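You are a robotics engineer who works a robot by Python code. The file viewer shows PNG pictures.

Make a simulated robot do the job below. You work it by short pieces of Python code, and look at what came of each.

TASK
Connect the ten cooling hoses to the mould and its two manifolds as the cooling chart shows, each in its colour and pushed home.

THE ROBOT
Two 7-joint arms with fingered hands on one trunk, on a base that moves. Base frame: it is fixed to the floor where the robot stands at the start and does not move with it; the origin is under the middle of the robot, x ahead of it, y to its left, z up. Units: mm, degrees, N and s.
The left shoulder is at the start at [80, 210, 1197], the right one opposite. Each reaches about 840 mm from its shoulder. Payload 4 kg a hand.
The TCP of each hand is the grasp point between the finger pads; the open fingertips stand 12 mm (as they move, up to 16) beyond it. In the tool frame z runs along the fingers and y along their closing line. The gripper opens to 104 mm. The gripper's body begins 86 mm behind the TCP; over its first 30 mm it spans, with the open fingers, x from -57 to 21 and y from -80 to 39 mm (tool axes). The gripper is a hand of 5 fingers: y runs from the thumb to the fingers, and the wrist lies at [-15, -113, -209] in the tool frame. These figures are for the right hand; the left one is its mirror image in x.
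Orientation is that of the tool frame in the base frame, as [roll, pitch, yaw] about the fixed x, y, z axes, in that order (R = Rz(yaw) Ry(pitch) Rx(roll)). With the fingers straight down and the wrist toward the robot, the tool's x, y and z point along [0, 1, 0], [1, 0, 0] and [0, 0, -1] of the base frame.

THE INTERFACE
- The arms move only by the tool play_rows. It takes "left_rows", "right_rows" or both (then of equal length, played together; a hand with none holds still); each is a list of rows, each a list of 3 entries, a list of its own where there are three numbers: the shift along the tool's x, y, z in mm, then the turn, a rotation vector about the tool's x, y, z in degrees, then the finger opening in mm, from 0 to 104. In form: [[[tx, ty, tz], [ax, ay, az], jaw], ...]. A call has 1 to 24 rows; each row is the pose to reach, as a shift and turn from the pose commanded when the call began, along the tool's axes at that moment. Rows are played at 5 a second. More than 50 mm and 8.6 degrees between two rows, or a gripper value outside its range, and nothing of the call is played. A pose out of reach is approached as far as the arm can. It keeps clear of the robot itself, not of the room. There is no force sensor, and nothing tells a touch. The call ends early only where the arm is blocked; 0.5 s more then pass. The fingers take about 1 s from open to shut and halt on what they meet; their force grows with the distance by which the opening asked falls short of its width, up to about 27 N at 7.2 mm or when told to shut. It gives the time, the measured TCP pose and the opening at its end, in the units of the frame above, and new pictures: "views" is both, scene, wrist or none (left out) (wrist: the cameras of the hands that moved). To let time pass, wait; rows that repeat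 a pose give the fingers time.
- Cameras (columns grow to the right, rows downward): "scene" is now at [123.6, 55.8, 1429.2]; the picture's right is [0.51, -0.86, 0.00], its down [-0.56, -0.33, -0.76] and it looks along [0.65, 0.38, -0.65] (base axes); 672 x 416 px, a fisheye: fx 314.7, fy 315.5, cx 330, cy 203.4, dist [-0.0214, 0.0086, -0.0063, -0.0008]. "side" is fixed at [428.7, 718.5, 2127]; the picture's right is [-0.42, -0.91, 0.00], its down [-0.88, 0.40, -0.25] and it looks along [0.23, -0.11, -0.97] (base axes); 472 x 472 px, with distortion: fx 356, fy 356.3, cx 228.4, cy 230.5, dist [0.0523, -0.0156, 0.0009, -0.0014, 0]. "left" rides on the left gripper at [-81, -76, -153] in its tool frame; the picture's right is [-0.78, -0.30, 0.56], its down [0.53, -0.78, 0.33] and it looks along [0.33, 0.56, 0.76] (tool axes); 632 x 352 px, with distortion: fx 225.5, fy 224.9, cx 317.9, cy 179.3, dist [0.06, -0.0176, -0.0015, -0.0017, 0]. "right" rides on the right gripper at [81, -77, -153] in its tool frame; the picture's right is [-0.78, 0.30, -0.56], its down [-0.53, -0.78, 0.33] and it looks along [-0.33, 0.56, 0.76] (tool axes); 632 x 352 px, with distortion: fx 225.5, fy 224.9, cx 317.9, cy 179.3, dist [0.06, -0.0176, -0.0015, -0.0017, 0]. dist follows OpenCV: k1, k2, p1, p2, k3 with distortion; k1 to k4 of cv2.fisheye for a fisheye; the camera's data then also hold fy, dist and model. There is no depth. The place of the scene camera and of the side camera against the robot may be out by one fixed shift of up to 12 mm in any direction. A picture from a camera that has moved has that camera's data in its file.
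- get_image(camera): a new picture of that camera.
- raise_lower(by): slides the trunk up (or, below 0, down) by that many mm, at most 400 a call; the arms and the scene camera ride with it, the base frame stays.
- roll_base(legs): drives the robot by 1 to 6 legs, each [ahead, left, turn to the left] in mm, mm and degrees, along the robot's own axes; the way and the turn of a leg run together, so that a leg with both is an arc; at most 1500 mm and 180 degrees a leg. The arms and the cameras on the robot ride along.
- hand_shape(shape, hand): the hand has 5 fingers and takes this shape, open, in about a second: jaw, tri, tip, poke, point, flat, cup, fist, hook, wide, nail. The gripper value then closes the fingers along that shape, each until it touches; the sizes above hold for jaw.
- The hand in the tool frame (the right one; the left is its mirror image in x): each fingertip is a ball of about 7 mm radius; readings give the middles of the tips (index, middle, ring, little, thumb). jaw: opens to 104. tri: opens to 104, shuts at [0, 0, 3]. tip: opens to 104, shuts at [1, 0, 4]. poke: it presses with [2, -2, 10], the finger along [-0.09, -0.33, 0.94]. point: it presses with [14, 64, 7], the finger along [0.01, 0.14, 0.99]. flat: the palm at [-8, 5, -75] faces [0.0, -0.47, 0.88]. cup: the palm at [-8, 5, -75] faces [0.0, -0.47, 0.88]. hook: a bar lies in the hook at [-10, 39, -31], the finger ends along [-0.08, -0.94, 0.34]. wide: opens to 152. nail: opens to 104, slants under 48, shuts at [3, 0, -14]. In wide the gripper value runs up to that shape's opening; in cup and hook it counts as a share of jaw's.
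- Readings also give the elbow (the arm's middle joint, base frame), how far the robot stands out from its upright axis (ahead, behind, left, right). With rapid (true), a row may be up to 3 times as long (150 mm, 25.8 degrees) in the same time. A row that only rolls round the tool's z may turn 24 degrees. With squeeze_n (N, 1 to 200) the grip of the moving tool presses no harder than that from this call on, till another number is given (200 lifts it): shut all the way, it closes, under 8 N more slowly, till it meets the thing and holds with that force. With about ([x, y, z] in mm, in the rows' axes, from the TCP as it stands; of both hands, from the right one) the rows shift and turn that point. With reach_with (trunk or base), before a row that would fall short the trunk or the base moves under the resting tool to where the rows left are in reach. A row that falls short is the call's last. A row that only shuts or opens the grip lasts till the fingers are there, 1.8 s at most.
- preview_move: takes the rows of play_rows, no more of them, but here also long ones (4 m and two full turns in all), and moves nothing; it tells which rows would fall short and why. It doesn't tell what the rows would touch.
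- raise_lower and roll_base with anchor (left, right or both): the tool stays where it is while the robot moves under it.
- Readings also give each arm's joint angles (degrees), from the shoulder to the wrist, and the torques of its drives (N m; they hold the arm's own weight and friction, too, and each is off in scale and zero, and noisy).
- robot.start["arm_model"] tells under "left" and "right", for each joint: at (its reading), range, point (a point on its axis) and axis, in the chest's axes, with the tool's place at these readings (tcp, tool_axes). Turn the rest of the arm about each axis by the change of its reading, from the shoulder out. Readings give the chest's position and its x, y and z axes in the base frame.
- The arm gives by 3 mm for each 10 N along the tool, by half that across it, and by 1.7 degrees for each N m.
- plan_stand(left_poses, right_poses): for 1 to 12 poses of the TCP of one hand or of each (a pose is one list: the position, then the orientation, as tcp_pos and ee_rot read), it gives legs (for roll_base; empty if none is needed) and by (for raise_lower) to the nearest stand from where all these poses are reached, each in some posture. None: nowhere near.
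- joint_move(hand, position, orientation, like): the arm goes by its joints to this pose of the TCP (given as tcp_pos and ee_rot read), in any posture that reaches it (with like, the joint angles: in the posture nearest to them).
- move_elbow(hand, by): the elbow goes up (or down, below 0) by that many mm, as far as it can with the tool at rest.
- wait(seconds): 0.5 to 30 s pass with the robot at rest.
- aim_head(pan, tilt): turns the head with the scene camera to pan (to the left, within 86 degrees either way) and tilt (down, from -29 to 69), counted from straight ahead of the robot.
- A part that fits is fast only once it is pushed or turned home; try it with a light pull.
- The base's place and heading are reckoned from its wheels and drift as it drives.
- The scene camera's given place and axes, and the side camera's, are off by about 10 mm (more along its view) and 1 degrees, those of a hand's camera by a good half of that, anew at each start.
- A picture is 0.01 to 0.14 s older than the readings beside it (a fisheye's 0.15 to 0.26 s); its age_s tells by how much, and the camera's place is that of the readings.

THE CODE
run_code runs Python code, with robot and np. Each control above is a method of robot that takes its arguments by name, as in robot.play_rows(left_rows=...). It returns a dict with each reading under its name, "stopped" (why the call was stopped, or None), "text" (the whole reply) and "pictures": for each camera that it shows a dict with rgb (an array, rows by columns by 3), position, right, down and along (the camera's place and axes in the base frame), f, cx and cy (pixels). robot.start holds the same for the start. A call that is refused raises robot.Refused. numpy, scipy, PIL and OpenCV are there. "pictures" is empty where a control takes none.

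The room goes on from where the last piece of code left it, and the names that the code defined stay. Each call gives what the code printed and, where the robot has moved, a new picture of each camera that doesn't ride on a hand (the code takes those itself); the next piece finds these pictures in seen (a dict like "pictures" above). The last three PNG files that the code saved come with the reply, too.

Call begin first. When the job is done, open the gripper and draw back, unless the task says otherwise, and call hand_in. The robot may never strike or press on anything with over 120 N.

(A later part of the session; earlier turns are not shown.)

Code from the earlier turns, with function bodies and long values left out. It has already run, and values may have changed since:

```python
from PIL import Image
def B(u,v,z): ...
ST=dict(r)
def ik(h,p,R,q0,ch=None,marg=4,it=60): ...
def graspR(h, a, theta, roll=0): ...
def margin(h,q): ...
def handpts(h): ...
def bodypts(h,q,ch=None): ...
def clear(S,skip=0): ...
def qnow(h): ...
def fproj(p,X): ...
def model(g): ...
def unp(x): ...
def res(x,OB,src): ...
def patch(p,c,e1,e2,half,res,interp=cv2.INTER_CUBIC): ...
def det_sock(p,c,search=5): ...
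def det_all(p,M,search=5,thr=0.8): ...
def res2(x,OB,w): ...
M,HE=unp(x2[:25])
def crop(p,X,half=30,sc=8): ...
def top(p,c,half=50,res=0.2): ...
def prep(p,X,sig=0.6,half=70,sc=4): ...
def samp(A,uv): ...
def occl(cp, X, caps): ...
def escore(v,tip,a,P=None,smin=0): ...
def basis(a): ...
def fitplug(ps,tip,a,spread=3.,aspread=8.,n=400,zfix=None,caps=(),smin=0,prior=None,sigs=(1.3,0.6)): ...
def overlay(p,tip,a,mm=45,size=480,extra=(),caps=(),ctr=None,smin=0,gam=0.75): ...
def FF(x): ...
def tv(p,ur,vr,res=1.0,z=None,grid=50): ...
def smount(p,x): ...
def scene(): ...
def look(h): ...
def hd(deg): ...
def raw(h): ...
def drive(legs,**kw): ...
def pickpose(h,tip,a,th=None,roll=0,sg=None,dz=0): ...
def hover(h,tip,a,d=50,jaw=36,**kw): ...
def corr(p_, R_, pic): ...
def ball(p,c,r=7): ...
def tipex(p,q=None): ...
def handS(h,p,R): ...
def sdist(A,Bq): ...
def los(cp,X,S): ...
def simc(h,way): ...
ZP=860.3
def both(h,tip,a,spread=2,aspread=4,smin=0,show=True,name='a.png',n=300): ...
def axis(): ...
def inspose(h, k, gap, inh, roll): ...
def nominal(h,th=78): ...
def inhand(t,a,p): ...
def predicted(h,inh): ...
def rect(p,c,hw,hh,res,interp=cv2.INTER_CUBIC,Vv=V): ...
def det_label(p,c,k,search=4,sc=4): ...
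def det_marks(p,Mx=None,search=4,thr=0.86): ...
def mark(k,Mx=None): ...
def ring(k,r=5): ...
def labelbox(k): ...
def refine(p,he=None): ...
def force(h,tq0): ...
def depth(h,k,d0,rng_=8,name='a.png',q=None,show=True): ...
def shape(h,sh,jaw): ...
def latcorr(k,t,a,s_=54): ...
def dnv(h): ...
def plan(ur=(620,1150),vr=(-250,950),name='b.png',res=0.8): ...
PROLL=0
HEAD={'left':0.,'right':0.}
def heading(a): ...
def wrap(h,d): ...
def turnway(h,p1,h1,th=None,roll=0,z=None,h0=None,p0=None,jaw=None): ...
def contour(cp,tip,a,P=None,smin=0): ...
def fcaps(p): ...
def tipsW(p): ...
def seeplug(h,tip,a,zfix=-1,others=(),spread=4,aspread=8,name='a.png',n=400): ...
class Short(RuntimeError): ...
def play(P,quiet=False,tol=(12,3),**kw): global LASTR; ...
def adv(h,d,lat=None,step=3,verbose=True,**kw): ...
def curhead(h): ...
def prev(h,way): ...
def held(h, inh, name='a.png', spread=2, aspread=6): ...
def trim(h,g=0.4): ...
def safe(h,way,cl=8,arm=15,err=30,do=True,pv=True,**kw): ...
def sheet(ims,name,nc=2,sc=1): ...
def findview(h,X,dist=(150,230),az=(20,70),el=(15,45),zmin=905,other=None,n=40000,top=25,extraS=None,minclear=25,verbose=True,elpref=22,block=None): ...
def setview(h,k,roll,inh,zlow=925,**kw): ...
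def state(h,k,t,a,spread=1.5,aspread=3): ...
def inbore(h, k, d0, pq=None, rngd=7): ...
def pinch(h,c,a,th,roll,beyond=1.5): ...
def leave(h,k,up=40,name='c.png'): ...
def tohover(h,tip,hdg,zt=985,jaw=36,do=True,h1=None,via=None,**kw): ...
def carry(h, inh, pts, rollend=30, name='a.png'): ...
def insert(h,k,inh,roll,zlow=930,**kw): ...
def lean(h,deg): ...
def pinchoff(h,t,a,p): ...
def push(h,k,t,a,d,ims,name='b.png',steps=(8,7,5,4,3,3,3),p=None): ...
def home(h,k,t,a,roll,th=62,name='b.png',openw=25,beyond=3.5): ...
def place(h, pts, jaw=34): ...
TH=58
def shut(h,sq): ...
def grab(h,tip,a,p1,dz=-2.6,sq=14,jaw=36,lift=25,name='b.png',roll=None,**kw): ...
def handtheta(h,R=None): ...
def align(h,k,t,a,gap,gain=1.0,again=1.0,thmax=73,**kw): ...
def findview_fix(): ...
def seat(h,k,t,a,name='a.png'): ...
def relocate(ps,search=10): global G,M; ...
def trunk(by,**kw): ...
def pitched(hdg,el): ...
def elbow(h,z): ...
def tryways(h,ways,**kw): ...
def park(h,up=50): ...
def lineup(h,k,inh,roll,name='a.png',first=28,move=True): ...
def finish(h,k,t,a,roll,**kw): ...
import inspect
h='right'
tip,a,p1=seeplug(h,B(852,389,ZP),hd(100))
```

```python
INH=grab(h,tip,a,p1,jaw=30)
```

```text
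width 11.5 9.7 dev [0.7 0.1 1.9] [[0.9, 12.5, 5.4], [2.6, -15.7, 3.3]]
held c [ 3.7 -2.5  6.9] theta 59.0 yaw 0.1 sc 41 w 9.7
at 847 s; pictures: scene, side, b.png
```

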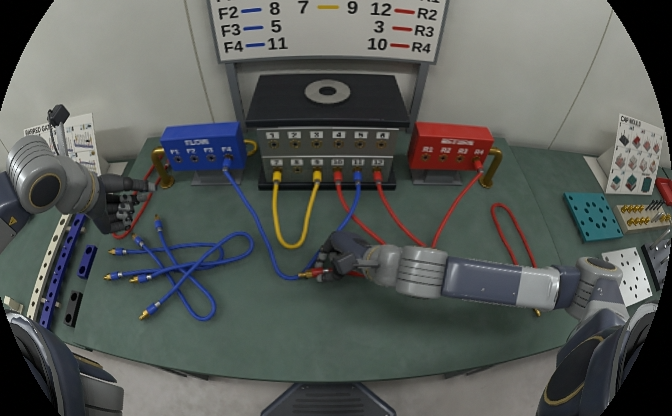

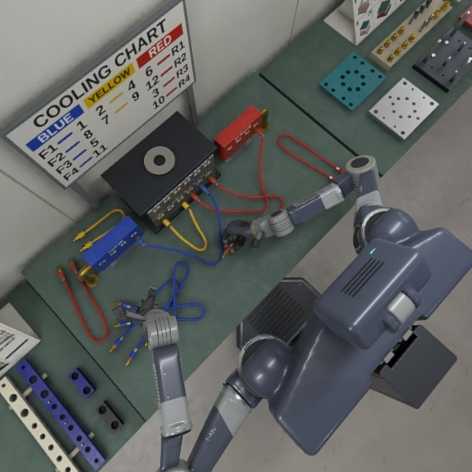

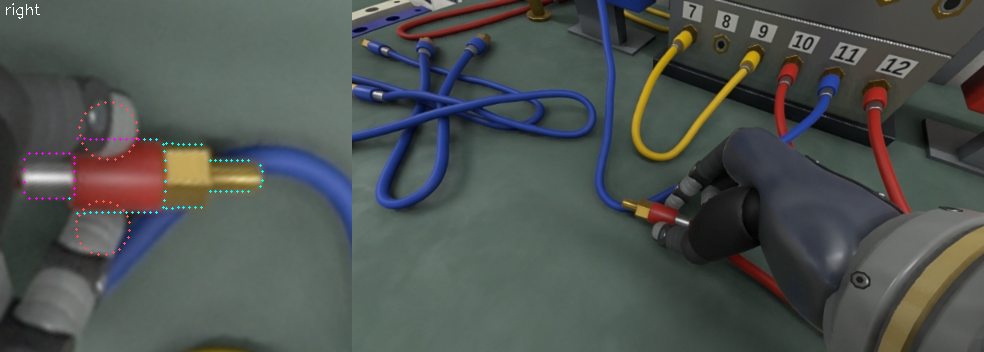

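```python
k='R2';roll=35
INH=carry(h,INH,[(865,320,950,90),(920,230,1000,45),(985,63,990,0)],roll,'c.png')
setview(h,k,roll,INH,zlow=955)
t,a=lineup(h,k,INH,roll)
```

```text
right at [985.2  62.3 991.4] dev [ 0.2 -0.7  1.4] [ 0.2 -0.1  0.1] w 10.4 q [  66   74  -89  108 -127   81  -29] elb [ 649. -157. 1158.]
held c [ 2.4 -3.1  7. ] theta 56.0 yaw -2.2 sc 41 w 10.4
view: tcp [924. 109. 984.] cam [1028.  213. 1103.] d 212 el 42 q [  1.  75. -88.  67. -80.  57. -44.] 9812 168
left at [923.3 107.6 984.8] dev [-0.5 -1.1  0.5] [ 0.3 -0.4 -0.1] w 26.6 q [  1  75 -88  67 -81  57 -43] elb [ 838.  562. 1165.]
tip [1071.    64.   958.9] head 1.1 pitch -1.9 sc 44 | in hand c [ 2.7 -3.5  6.3] theta 53.8 yaw -2.2 w 10.4 t 860.4
   rel [-26.6   1.1  -1.9] 7 3
tip [1081.    63.2  960.5] head -0.0 pitch -0.0 sc 44 | in hand c [ 2.8 -3.6  6.2] theta 53.8 yaw -2.2 w 10.4 t 861.3
   rel [-16.6   0.3  -0.4] 7 3
tip [1092.3   64.2  961.8] head -0.0 pitch -0.4 sc 41 | in hand c [ 2.7 -3.6  6. ] theta 53.5 yaw -1.9 w 10.4 t 862.0
   rel [-5.3  1.3  1. ] 7 3
tip [1093.6   62.8  960.8] head -0.0 pitch -0.7 sc 41 | in hand c [ 3.1 -3.7  6.1] theta 53.3 yaw -1.7 w 10.4 t 862.5
   rel [-3.9 -0.1 -0.1] 7 3
at 863 s; pictures: scene, side, c.png, a.png
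```

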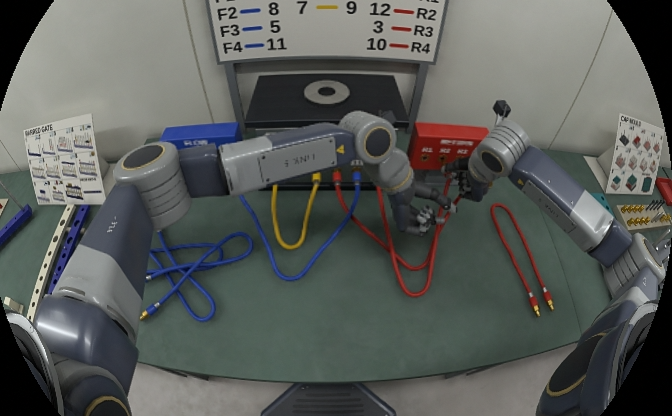

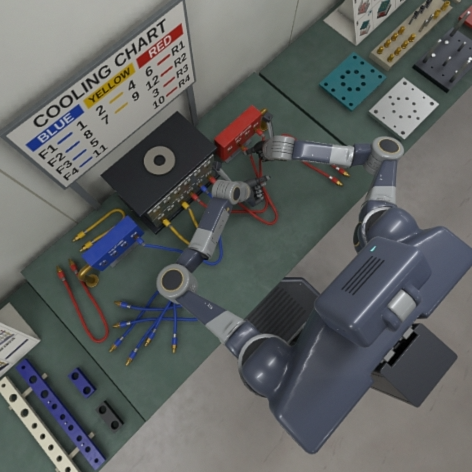

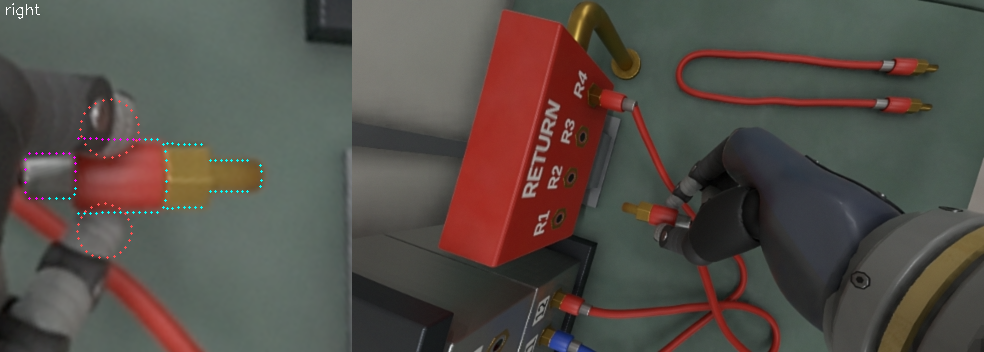

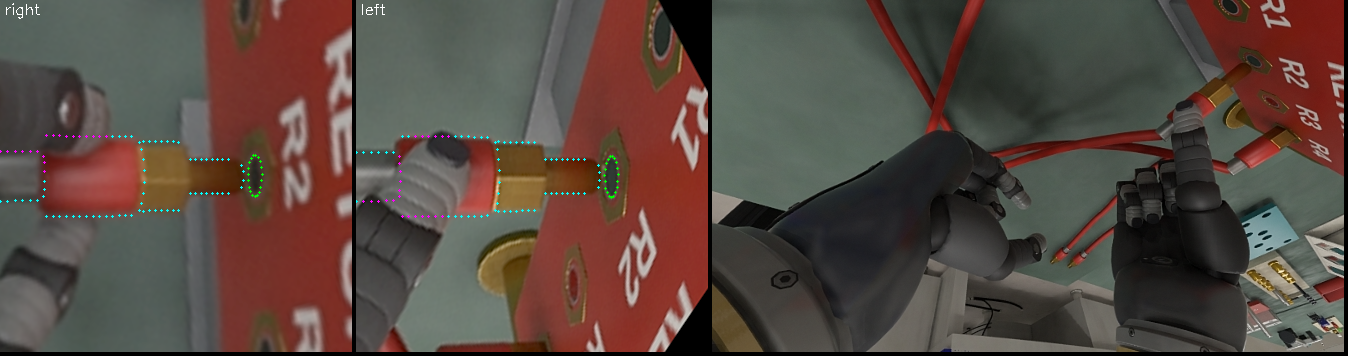

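```python
finish(h,k,t,a,roll,beyond=2.3)
```

```text
R2 depth 3.2 head 1.3 pitch 0.1 sc 0.43 marks 6 2 dev [-0.8  0.5 -0.6] w 10.3
  R2 depth 6.2 head 5.1 pitch 1.0 sc 0.42 marks 6 2 dev [-1.7 -2.1 -1.3] w 10.3
  R2 depth 9.0 head -3.8 pitch 3.3 sc 0.32 marks 6 3 dev [-0.2 -1.7  1.5] w 10.5
     grip s 32.4 beyond -8.1
  R2 depth 8.2 head -3.2 pitch 1.2 sc 0.60 marks 6 3 dev [ 0.4 -0.4 -0.1] w 26.4
  R2 depth 8.2 head 0.4 pitch 1.7 sc 0.59 marks 6 2 dev [-1.2 -0.9 -2.6] w 6.3
     pinch s 55.2 beyond 3.2 y 1.3 gap 8.2
  R2 depth 8.5 head 1.5 pitch 2.4 sc 0.58 marks 6 2 dev [-4.2 -1.6 -2. ] w 6.1
     pinch s 52.8 beyond 3.1 y 2.2 gap 8.2
  R2 depth 9.7 head 1.7 pitch 1.7 sc 0.59 marks 6 2 dev [-9.  -2.8 -2.6] w 6.0
     pinch s 52.8 beyond 3.6 y 2.1 gap 7.7
  R2 depth 14.0 head 1.5 pitch 1.5 sc 0.58 marks 4 2 dev [-10.7  -2.9  -3.1] w 6.0
     pinch s 52.8 beyond 3.4 y 1.2 gap 7.7
  R2 depth 14.0 head 1.4 pitch 0.7 sc 0.57 marks 4 3 dev [-13.2  -3.   -2.8] w 6.0
  R2 depth 14.2 head 1.5 pitch -0.2 sc 0.58 marks 6 3 dev [ 5.2 -1.4 -2. ] w 5.7
  pull [-10.9  -0.7  -1. ]
  R2 depth 14.0 head -1.7 pitch -2.6 sc 0.58 marks 4 2 dev [-0.2  0.9  2.3] w 24.1
at 879 s; pictures: scene, side, b.png, c.png
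```

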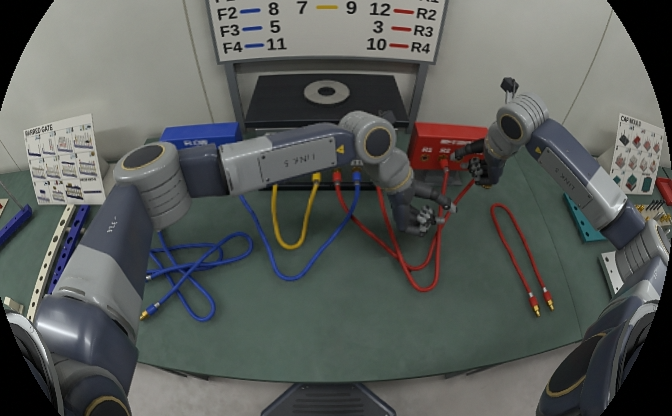

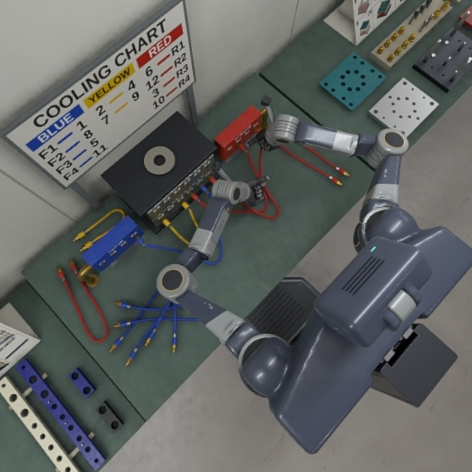

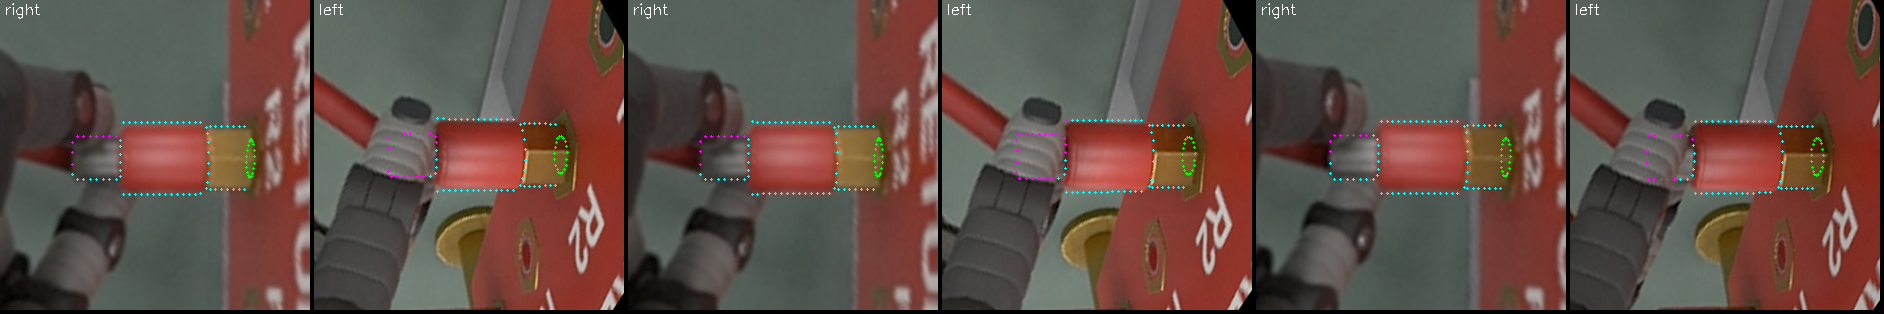

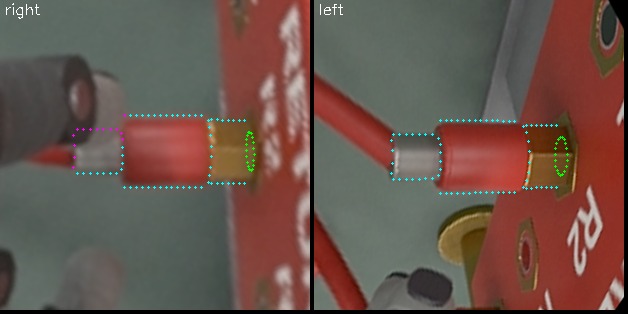

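```python
park('left'); park('right'); plan((650,1150),(300,950),res=0.5)
```

```text
at 886 s; pictures: scene, side, b.png
```

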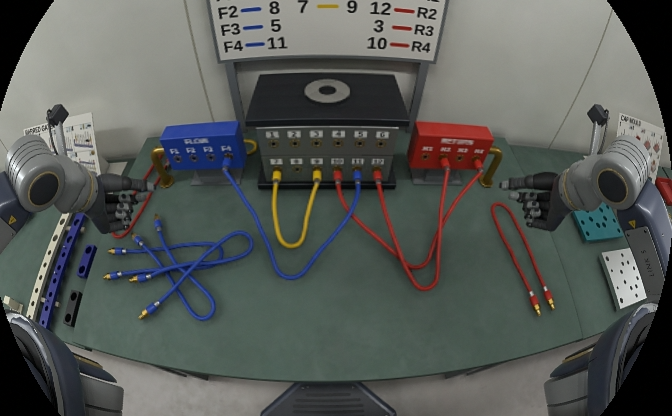

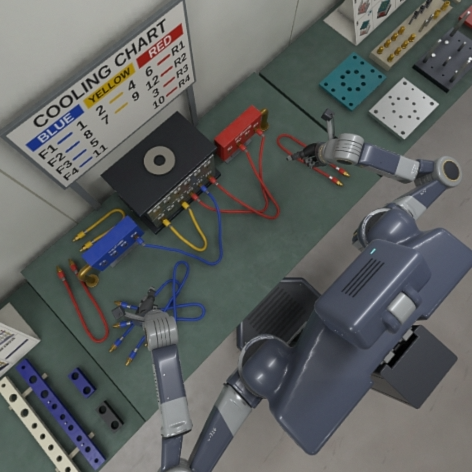

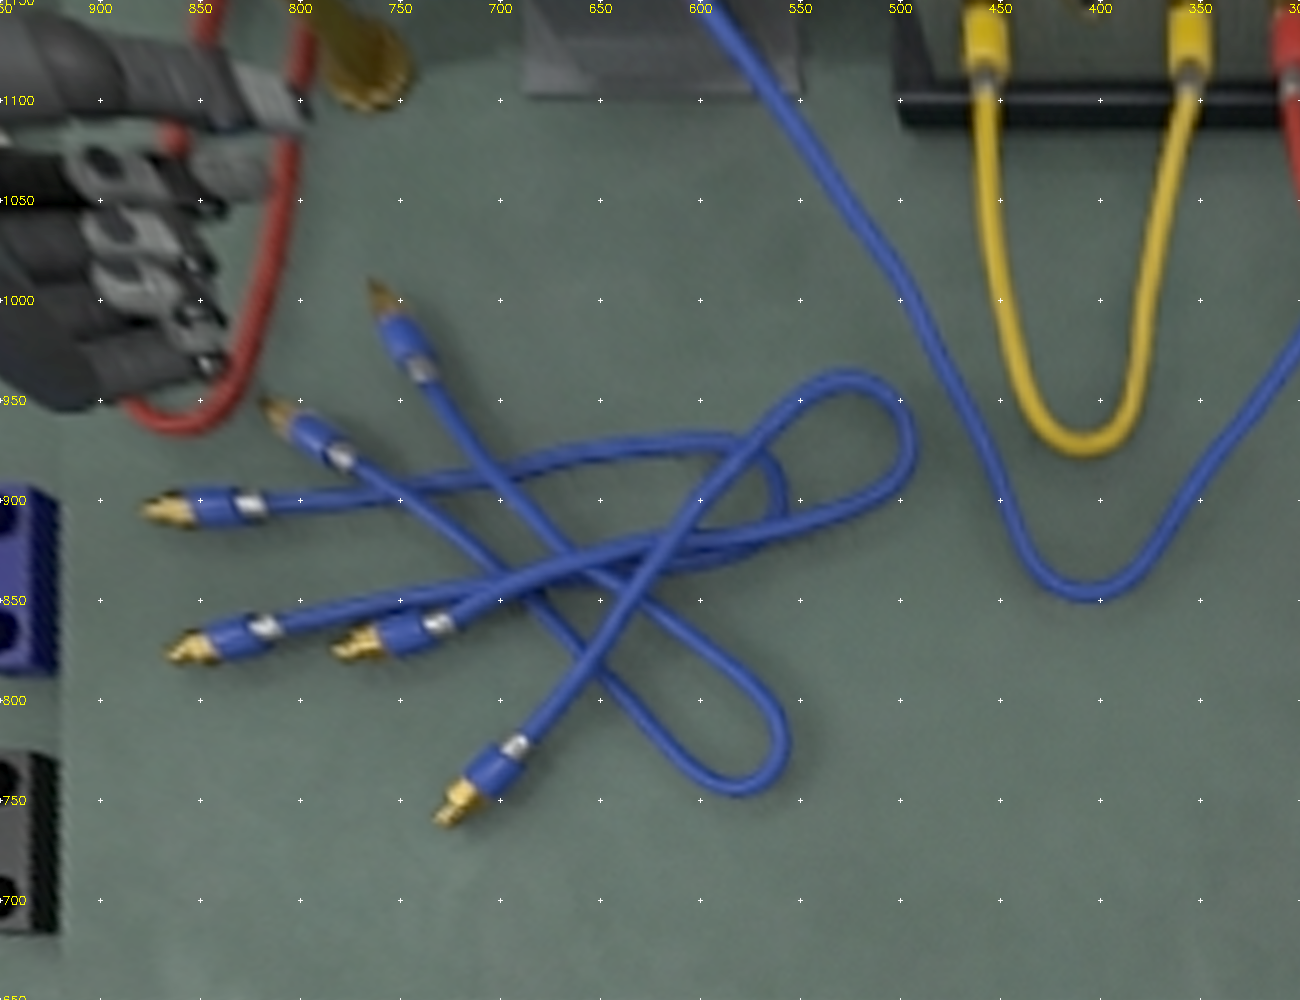

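```python
print(handpts('left').round(0).tolist()); print(ST['left_fingertips'],ST['left_gripper_width'])
A=axis()
for hh in('left','right'):
  for roll in(0,8,15,22):
    for nm,(p,R) in (('ins',pinch(hh,M['8']-A*65,A,58,roll)),('home',pinch(hh,M['8']-A*40,A,62,roll))):
        q,e=ik(hh,p,R,qnow(hh)); q,e=ik(hh,p,R,q)
        print(hh,roll,nm,q.round(),round(e,1),round(margin(hh,q)),clear(bodypts(hh,q)))
```

```text
[[-0.0, 17.0, 3.0, 8.0], [-0.0, -17.0, 3.0, 8.0], [-5.0, 25.0, -25.0, 10.0], [-0.0, -28.0, -25.0, 11.0], [-8.0, 32.0, -50.0, 11.0], [-0.0, -38.0, -55.0, 16.0], [9.0, 25.0, -45.0, 11.0], [26.0, 15.0, -45.0, 11.0], [42.0, 12.0, -50.0, 11.0], [40.0, 20.0, -75.0, 16.0], [-5.0, 20.0, -80.0, 16.0], [-0.0, -40.0, -90.0, 24.0], [35.0, -20.0, -105.0, 24.0], [15.0, -60.0, -140.0, 42.0], [15.0, -85.0, -175.0, 44.0], [-81.0, -77.0, -153.0, 24.0], [-50.0, -80.0, -160.0, 12.0]]
[[0.5, 18.6, 3.7], [8.4, -3.7, -46.8], [24.9, -6.9, -54.7], [35.9, -8.0, -61.9], [-0.5, -20.3, 2.9]] 26.6
left 0 ins [  -1.   85. -117.   72. -122.   95.    1.] 0.0 20 (44.9, 'mtop', 15)
left 0 home [  -3.   86. -117.   64. -118.   92.   -8.] 0.0 23 (12.9, 'mtop', 15)
left 8 ins [   5.   86. -115.   77. -122.   90.    3.] 0.1 25 (48.5, 'mtop', 15)
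left 8 home [   3.   87. -114.   69. -118.   87.   -6.] 0.1 28 (19.3, 'mtop', 15)
left 15 ins [  10.   86. -113.   81. -123.   85.    4.] 0.0 30 (50.2, 'table', 0)
left 15 home [   8.   86. -112.   73. -118.   83.   -5.] 0.0 32 (22.9, 'mtop', 15)
left 22 ins [  15.   85. -111.   84. -124.   80.    5.] 0.0 35 (47.9, 'table', 0)
left 22 home [  13.   86. -110.   76. -118.   77.   -5.] 0.0 37 (24.4, 'mtop', 15)
right 0 ins [ -28.   76.  -99.   38. -131.  101.   -9.] 0.0 14 (44.7, 'mtop', 15)
right 0 home [ -32.   77.  -98.   25. -128.   97.  -19.] 0.1 18 (12.8, 'mtop', 15)
right 8 ins [ -21.   76.  -96.   47. -132.   98.   -5.] 0.0 17 (48.3, 'mtop', 15)
right 8 home [ -24.   77.  -95.   37. -128.   95.  -14.] 0.1 20 (19.2, 'mtop', 15)
right 15 ins [ -16.   75.  -94.   55. -132.   95.   -2.] 0.2 20 (50.2, 'table', 0)
right 15 home [ -18.   77.  -93.   45. -128.   92.  -10.] 0.0 23 (22.9, 'mtop', 15)
right 22 ins [ -10.   74.  -92.   61. -133.   92.    1.] 0.0 23 (48.0, 'table', 0)
right 22 home [ -12.   76.  -91.   52. -128.   88.   -8.] 0.1 27 (24.5, 'mtop', 15)
at 886 s; pictures: none, as the robot has not moved
```

```python
h='left'
tohover(h,B(737,733,ZP),138,via=(860,660,985),zt=965); tip,a,p1=seeplug(h,B(737,733,ZP),hd(138))
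```

```text
left at [786.  717.4 910.1] dev [ 0.8 -0.6  1.6] [-0.3 -0.   0.1] w 37.5 q [  54   88 -125   68  -60  101   67] elb [ 712.  792. 1246.]
plug tip [741.  727.3 860.3] heading 135.4 pitch 0.0 score 56.1 marks 0 [ 0.4 -0.1  0.6 -0.1 -0.   0. ]
at 894 s; pictures: scene, side, a.png
```

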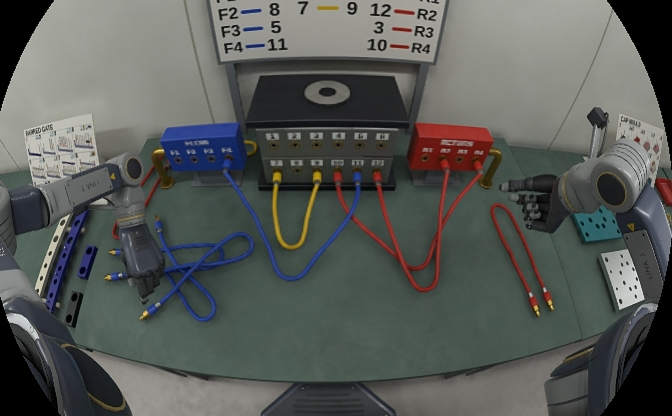

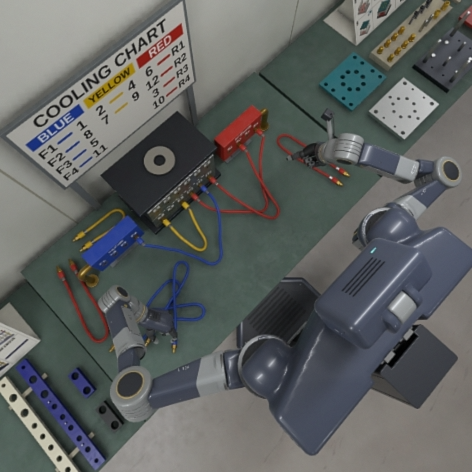

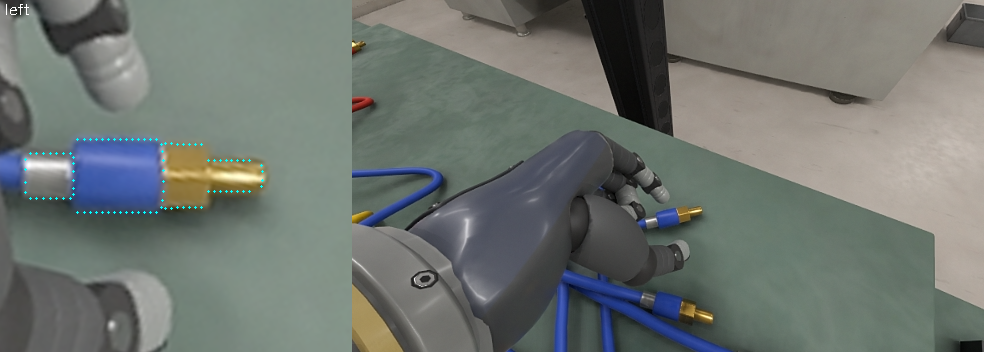

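```python
INH=grab(h,tip,a,p1)
k='8';roll=12
INH=carry(h,INH,[(790,680,950,120),(850,590,985,70),(930,460,990,20),(985,402,960,0)],roll,'c.png')
```

```text
width 20.5 17.1 dev [0.4 0.2 1.1] [[-0.9, 14.9, 3.6], [-0.6, -14.4, 2.4]]
held c [-3.4 -0.3  5.3] theta 58.5 yaw -0.3 sc 45 w 17.1
left at [985.9 403.5 960.4] dev [0.9 1.5 0.4] [ 0.1 -0.1 -0.2] w 15.0 q [   4  103 -124   93 -106   82   15] elb [ 837.  573. 1320.]
held c [-3.2  0.3  5.5] theta 53.9 yaw -2.5 sc 44 w 15.0
at 906 s; pictures: scene, side, b.png, c.png
```

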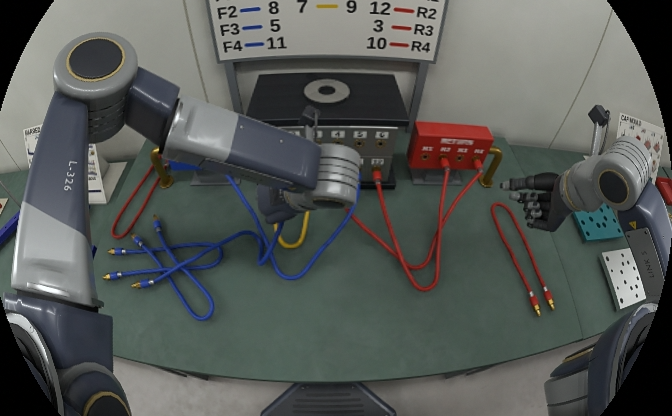

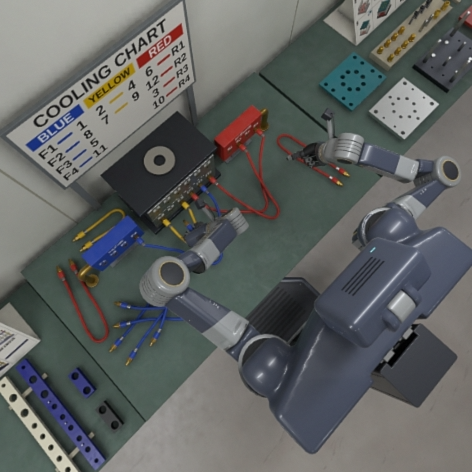

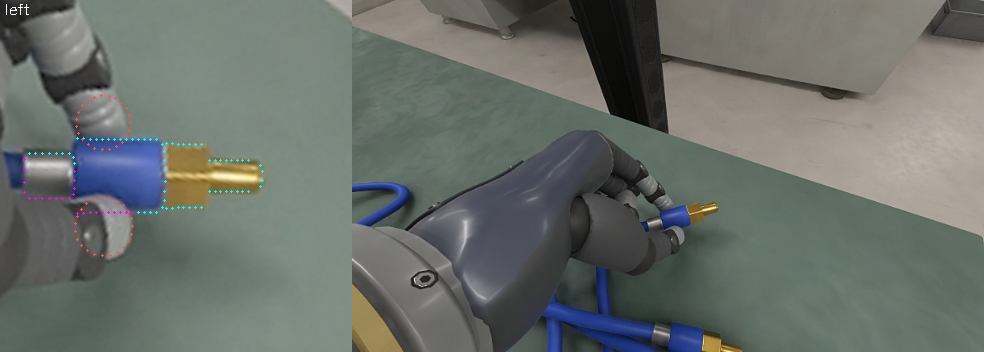

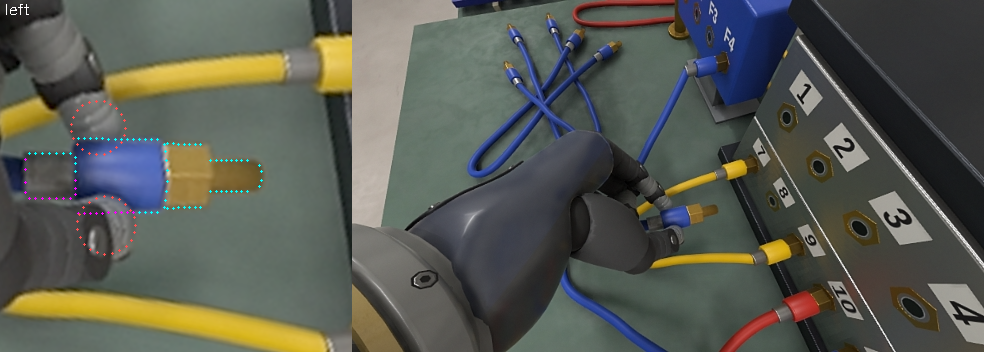

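```python
vw=setview(h,k,roll,INH,zlow=945,dist=(150,320))
q=look('right');Image.fromarray(q['rgb']).save('a.png');print(len(q['ob']))
```

```text
view: tcp [896. 253. 977.] cam [1001.  166. 1117.] d 318 el 39 q [ 52.  65. -85.  93. -85.  81. -74.] 5365 2
right at [895.6 253.2 976.6] dev [-0.4  0.4 -0.3] [ 0.   0.2 -0.1] w 24.1 q [ 52  63 -83  94 -87  83 -74] elb [ 697. -103. 1105.]
3
at 909 s; pictures: scene, side, a.png
```

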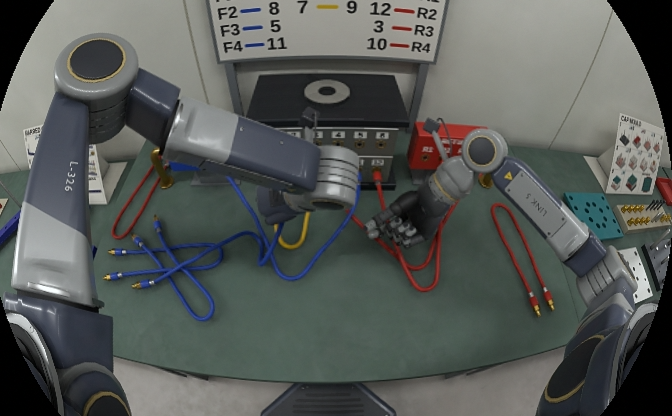

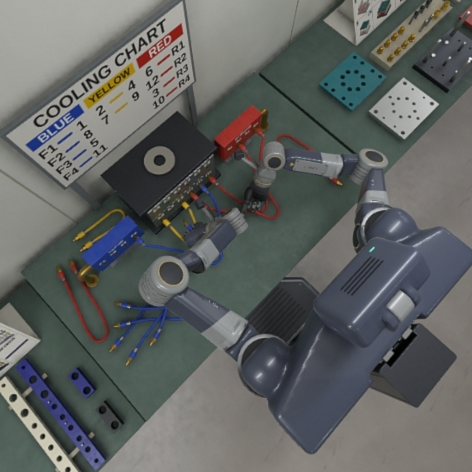

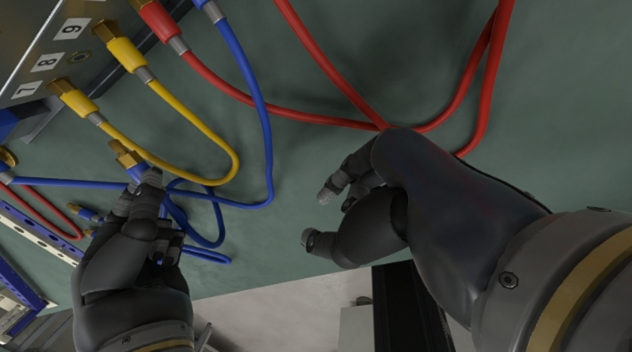

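```python
t,a=lineup(h,k,INH,roll)
```

```text
tip [1070.3  401.9  915.1] head -0.1 pitch 0.4 sc 40 | in hand c [-3.3  0.7  6.4] theta 54.6 yaw -2.4 w 14.9 t 910.2
   rel [-27.6   2.3  -1.2] 9 3
tip [1081.6  398.1  920. ] head -1.0 pitch 4.3 sc 40 | in hand c [-3.3  0.3  5.5] theta 58.3 yaw -4.0 w 14.9 t 913.3
   rel [-16.4  -1.5   3.7] 10 3
tip [1092.8  399.8  916.6] head -0.6 pitch 1.3 sc 38 | in hand c [-3.3  0.3  5.5] theta 57.9 yaw -4.1 w 14.9 t 914.5
   rel [-5.1  0.2  0.3] 10 3
at 915 s; pictures: scene, side, a.png
```

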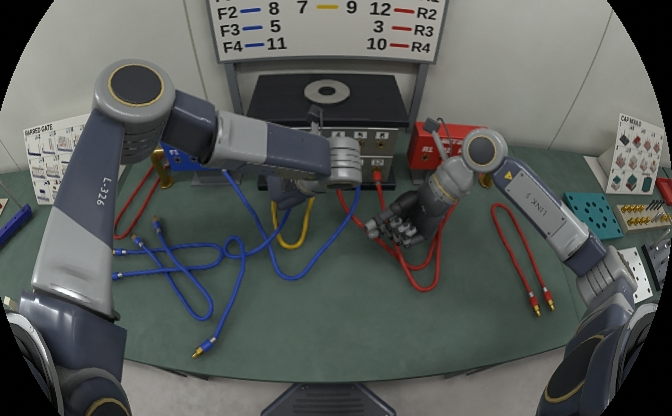

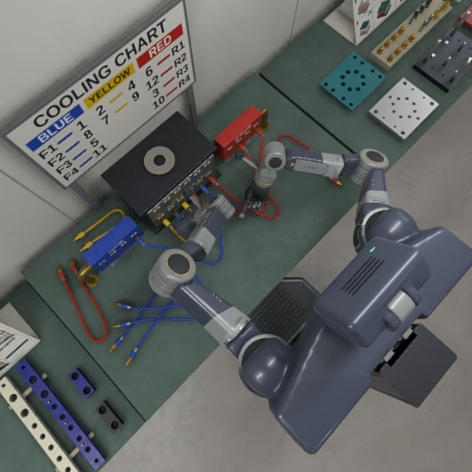

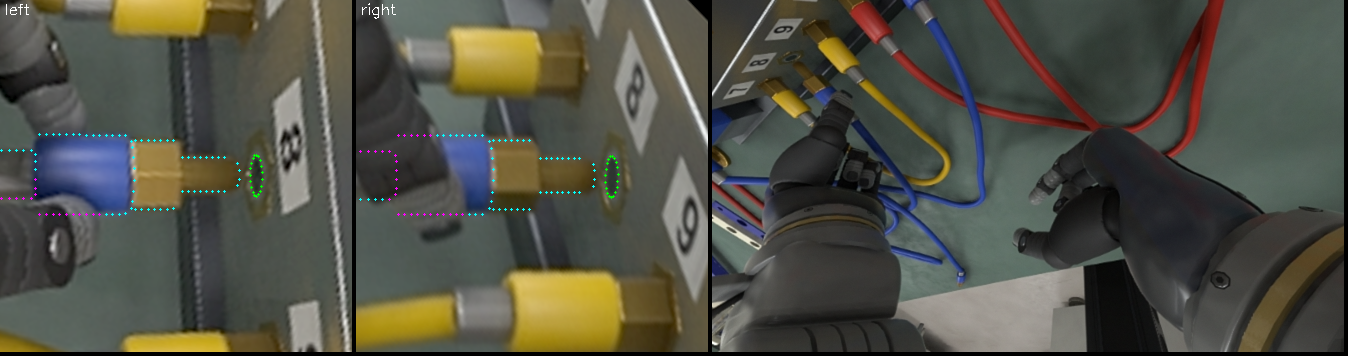

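```python
finish(h,k,t,a,roll,beyond=2.3)
```

```text
8 depth 3.3 head 0.1 pitch 2.1 sc 0.43 marks 8 3 dev [-1.3 -0.4 -0.2] w 14.1
  8 depth 7.2 head -1.2 pitch 2.6 sc 0.41 marks 8 3 dev [-4.4 -0.1 -0.3] w 14.7
     grip s 40.7 beyond -0.4
  8 depth 7.0 head -1.3 pitch 3.2 sc 0.58 marks 8 3 dev [-0.1 -1.3 -0.9] w 25.1
  8 depth 7.1 head -0.0 pitch 3.9 sc 0.58 marks 8 3 dev [-0.7 -0.8  0.6] w 2.9
     pinch s 57.1 beyond 1.2 y -0.3 gap 6.4
  8 depth 7.7 head 0.5 pitch 2.7 sc 0.58 marks 7 3 dev [-6.1 -2.1 -1.2] w 2.8
     pinch s 54.8 beyond 1.6 y 0.4 gap 6.5
  8 depth 9.0 head -1.8 pitch 2.5 sc 0.58 marks 8 3 dev [-7.5 -1.1  0.4] w 2.6
     pinch s 53.3 beyond 0.9 y 0.1 gap 8.8
  8 depth 10.2 head -3.0 pitch 2.3 sc 0.57 marks 8 3 dev [-11.5  -0.2  -0.5] w 2.6
     pinch s 52.7 beyond 0.8 y 0.1 gap 7.4
  8 depth 14.1 head -1.7 pitch -0.2 sc 0.54 marks 8 3 dev [-11.8   0.7  -1.3] w 2.6
     pinch s 52.2 beyond 1.6 y 0.4 gap 7.4
  8 depth 14.1 head -1.2 pitch -0.1 sc 0.55 marks 8 3 dev [-14.6   0.4  -1.1] w 2.4
  8 depth 14.0 head -0.4 pitch -1.7 sc 0.55 marks 8 3 dev [ 5.  -0.9  0.3] w 2.2
  pull [-8.9  1.4  0.1]
  8 depth 14.1 head -0.2 pitch -2.1 sc 0.52 marks 10 3 dev [-1.5  0.  -0.1] w 26.1
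at 933 s; pictures: scene, side, b.png, c.png
```

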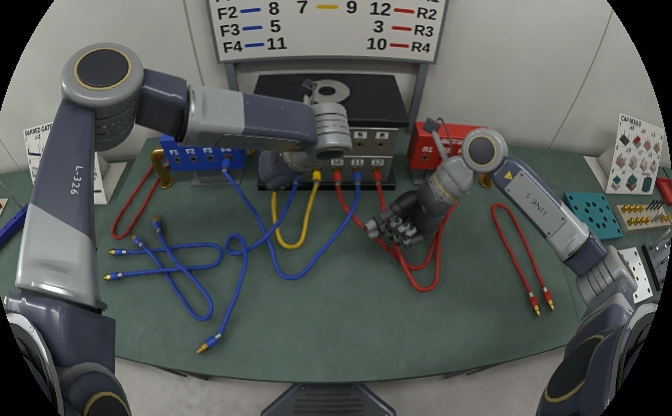

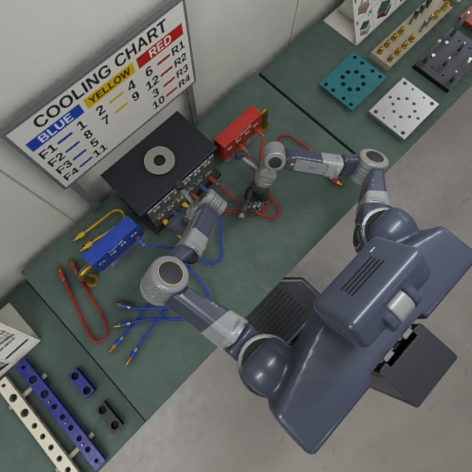

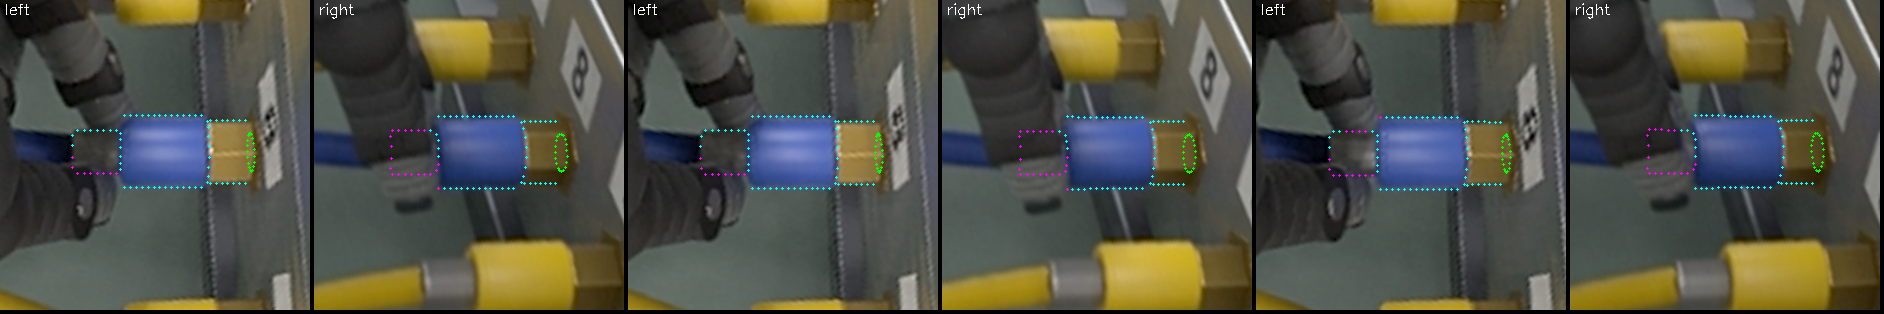

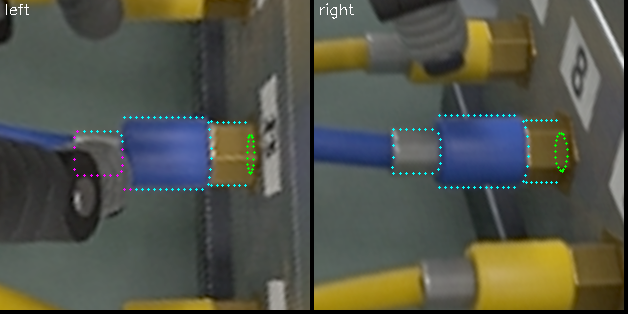

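```python
park('right'); park('left'); plan((620,1150),(300,950),res=0.5)
```

```text
at 939 s; pictures: scene, side, b.png
```

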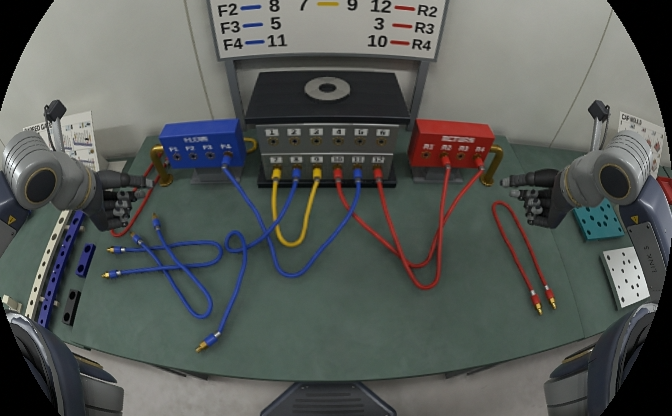

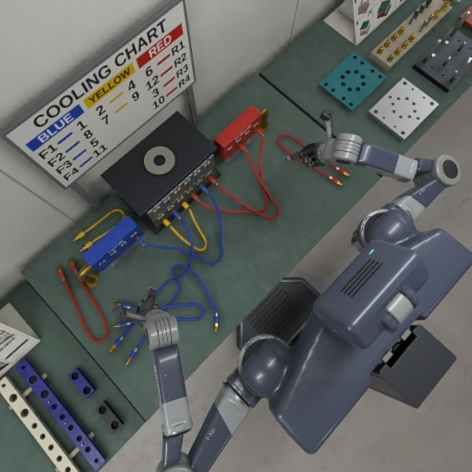

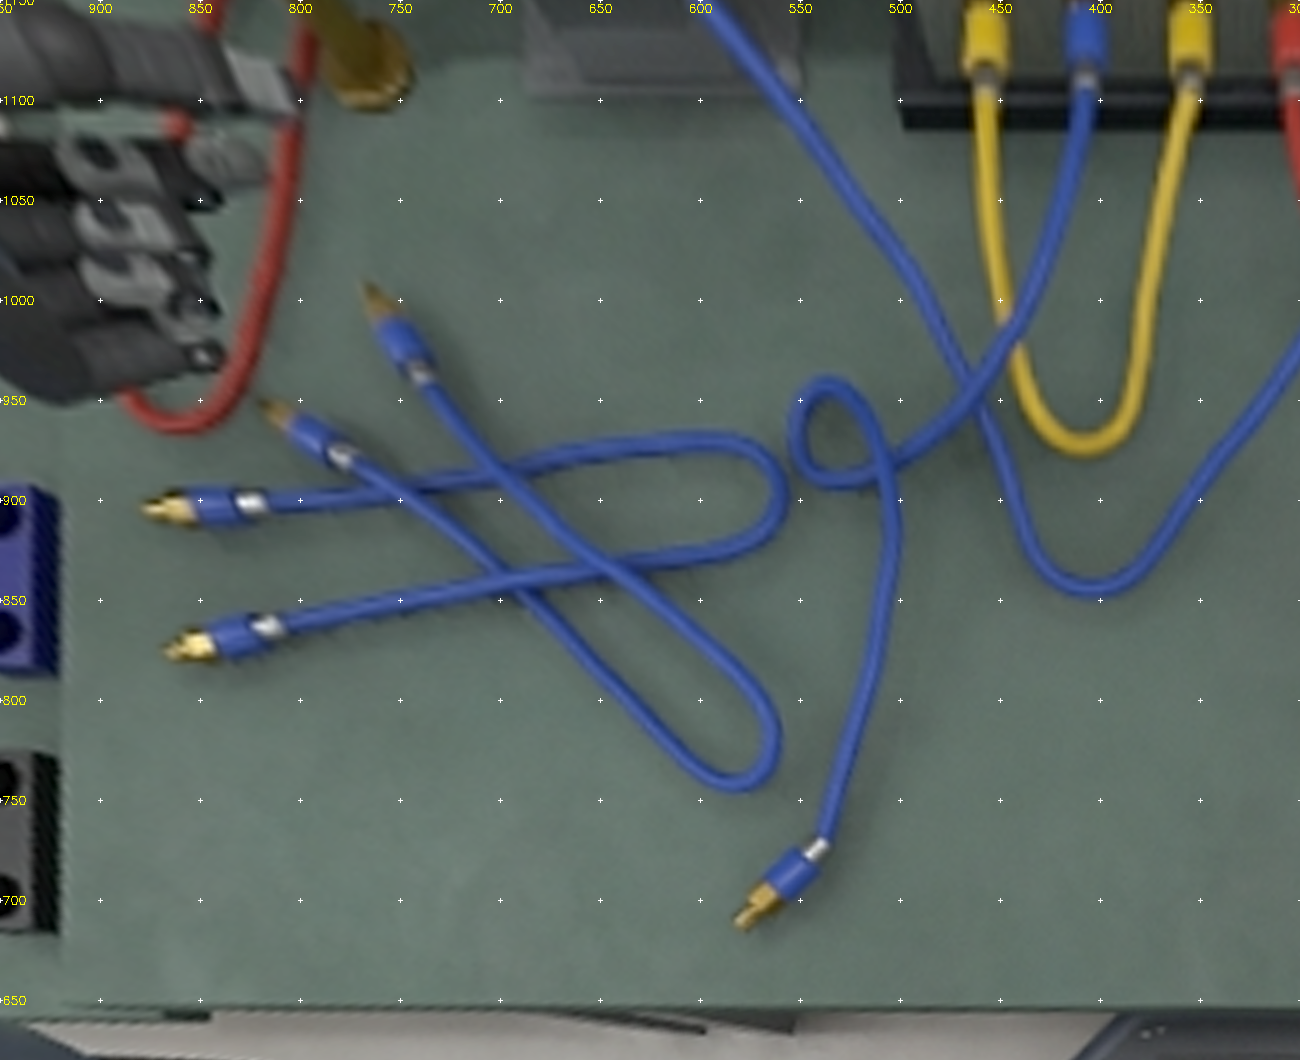

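```python
h='left'
tohover(h,B(686,582,ZP),134,via=(850,640,985),zt=955); tip,a,p1=seeplug(h,B(688,580,ZP),hd(134))
```

```text
left at [731.8 563.2 906.7] dev [-1.1 -0.5 -1.8] [-0.2  0.2  0. ] w 35.7 q [  43   91 -126   93  -52   85   90] elb [ 759.  752. 1257.]
plug tip [689.7 579.5 860.3] heading 135.7 pitch 0.0 score 55.5 marks 0 [-0.3 -0.3 -0.7 -0.1  0.1  0. ]
at 947 s; pictures: scene, side, a.png
```

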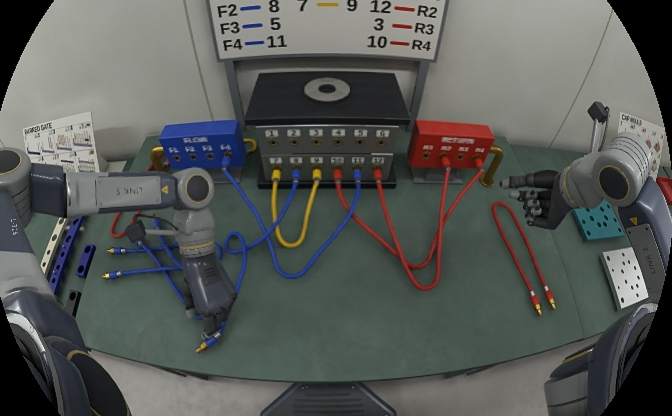

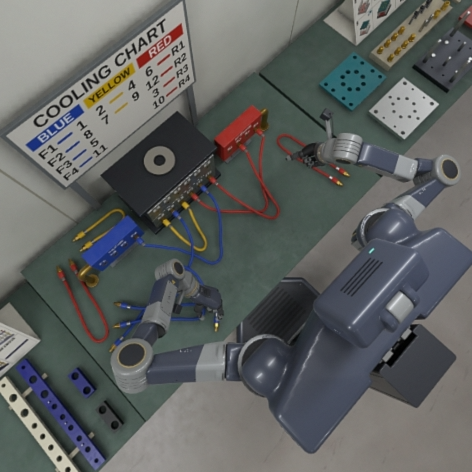

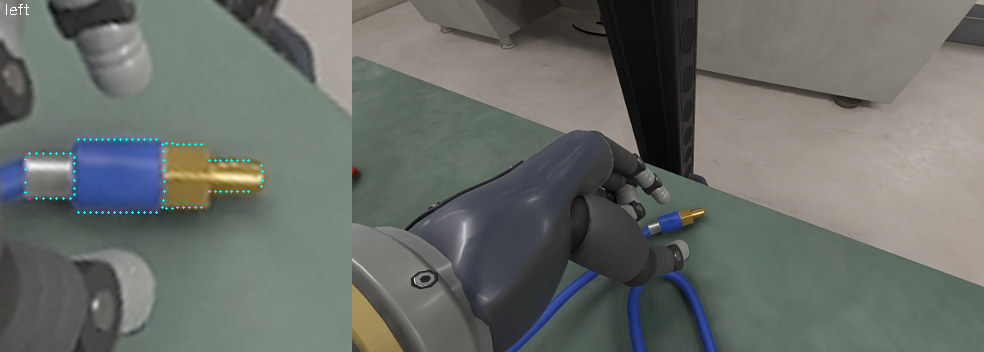

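```python
INH=grab(h,tip,a,p1)
INH=carry(h,INH,[(730,510,940,125),(790,380,985,95),(920,370,1000,60)],0,'c.png')
```

```text
width 13.2 13.2 dev [-0.8 -0.5  0.8] [[-1.9, 11.8, 3.9], [-0.2, -16.1, 2.9]]
held c [-3.3 -2.9  5.6] theta 57.5 yaw -1.2 sc 43 w 13.2
left at [919.5 370.9 999.4] dev [-0.5  0.9 -0.6] [0.2 0.4 0.3] w 12.6 q [ -20   99 -128   50  -61  116   41] elb [ 830.  453. 1289.]
held c [-3.8 -3.2  4.9] theta 54.3 yaw -3.2 sc 45 w 12.6
at 957 s; pictures: scene, side, b.png, c.png
```

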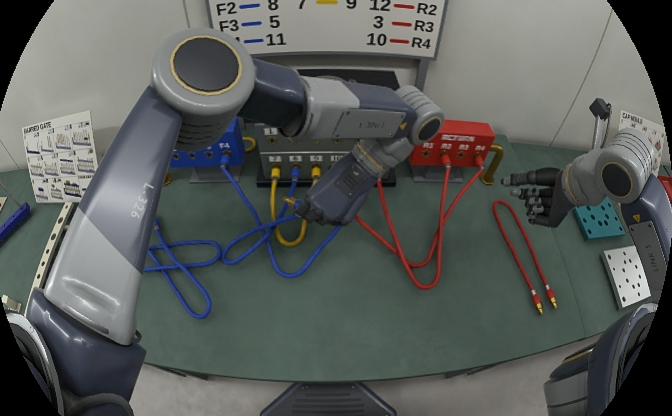

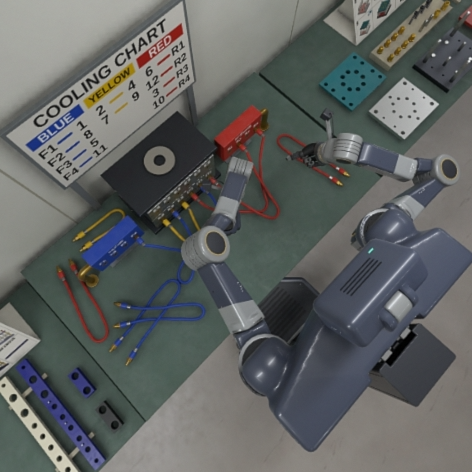

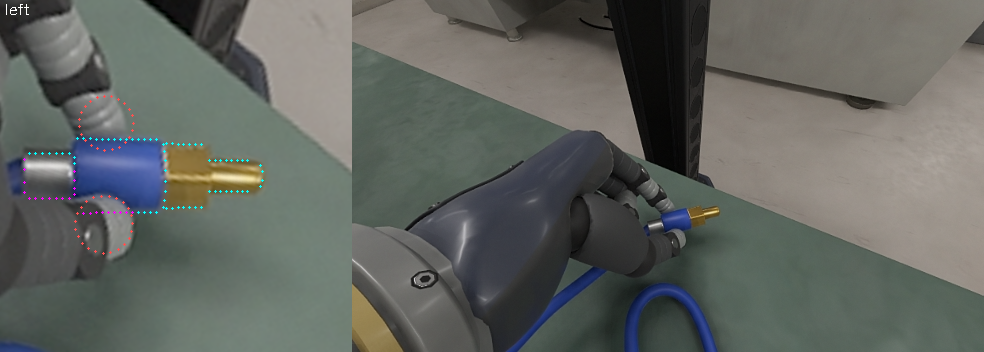

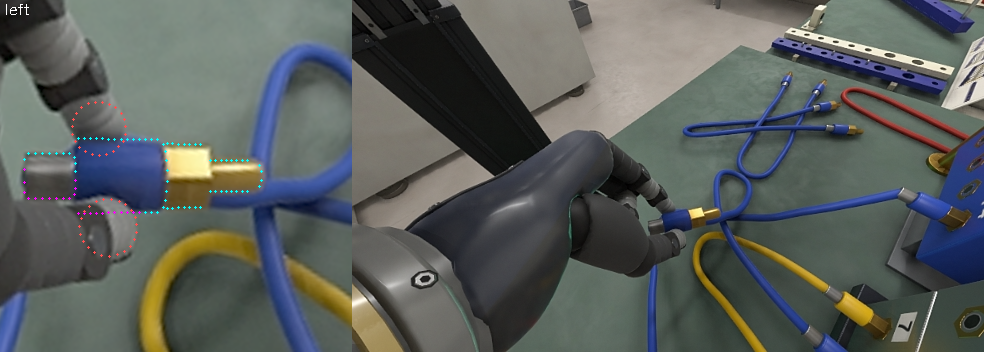

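```python
k='F2';roll=35
way=[(B(965,450,1005),graspR(h,hd(25),TH,20),None),(B(985,560,1015),graspR(h,hd(0),TH,35),None),(B(985,645,995),graspR(h,hd(0),TH,35),None)]
safe(h,way,step=20,astep=5);HEAD[h]=0
INH=held(h,INH,'c.png',spread=2,aspread=9)
```

```text
check {'clear': (95.5, 'mtop', 1), 'err': 0.0, 'marg': 4, 'q': [63, 116, -121, 105, -96, 39, -25], 'arm': 183} left hand would fall short: row 10 (row 10: the arm would meet the robot's body; short by 23.0 mm and 6.0 degrees; another posture of the arm reaches the last pose; with reach_with the robot looks for a place from which the rows are in reach)
Traceback (most recent call last):
  File "code134", line 3, in <module>
    safe(h,way,step=20,astep=5);HEAD[h]=0
    ~~~~^^^^^^^^^^^^^^^^^^^^^^^
  File "code64", line 8, in safe
    if do: raise RuntimeError('path not safe')
           ^^^^^^^^^^^^^^^^^^^^^^^^^^^^^^^^^^^
RuntimeError: path not safe
at 957 s; pictures: scene, side
```

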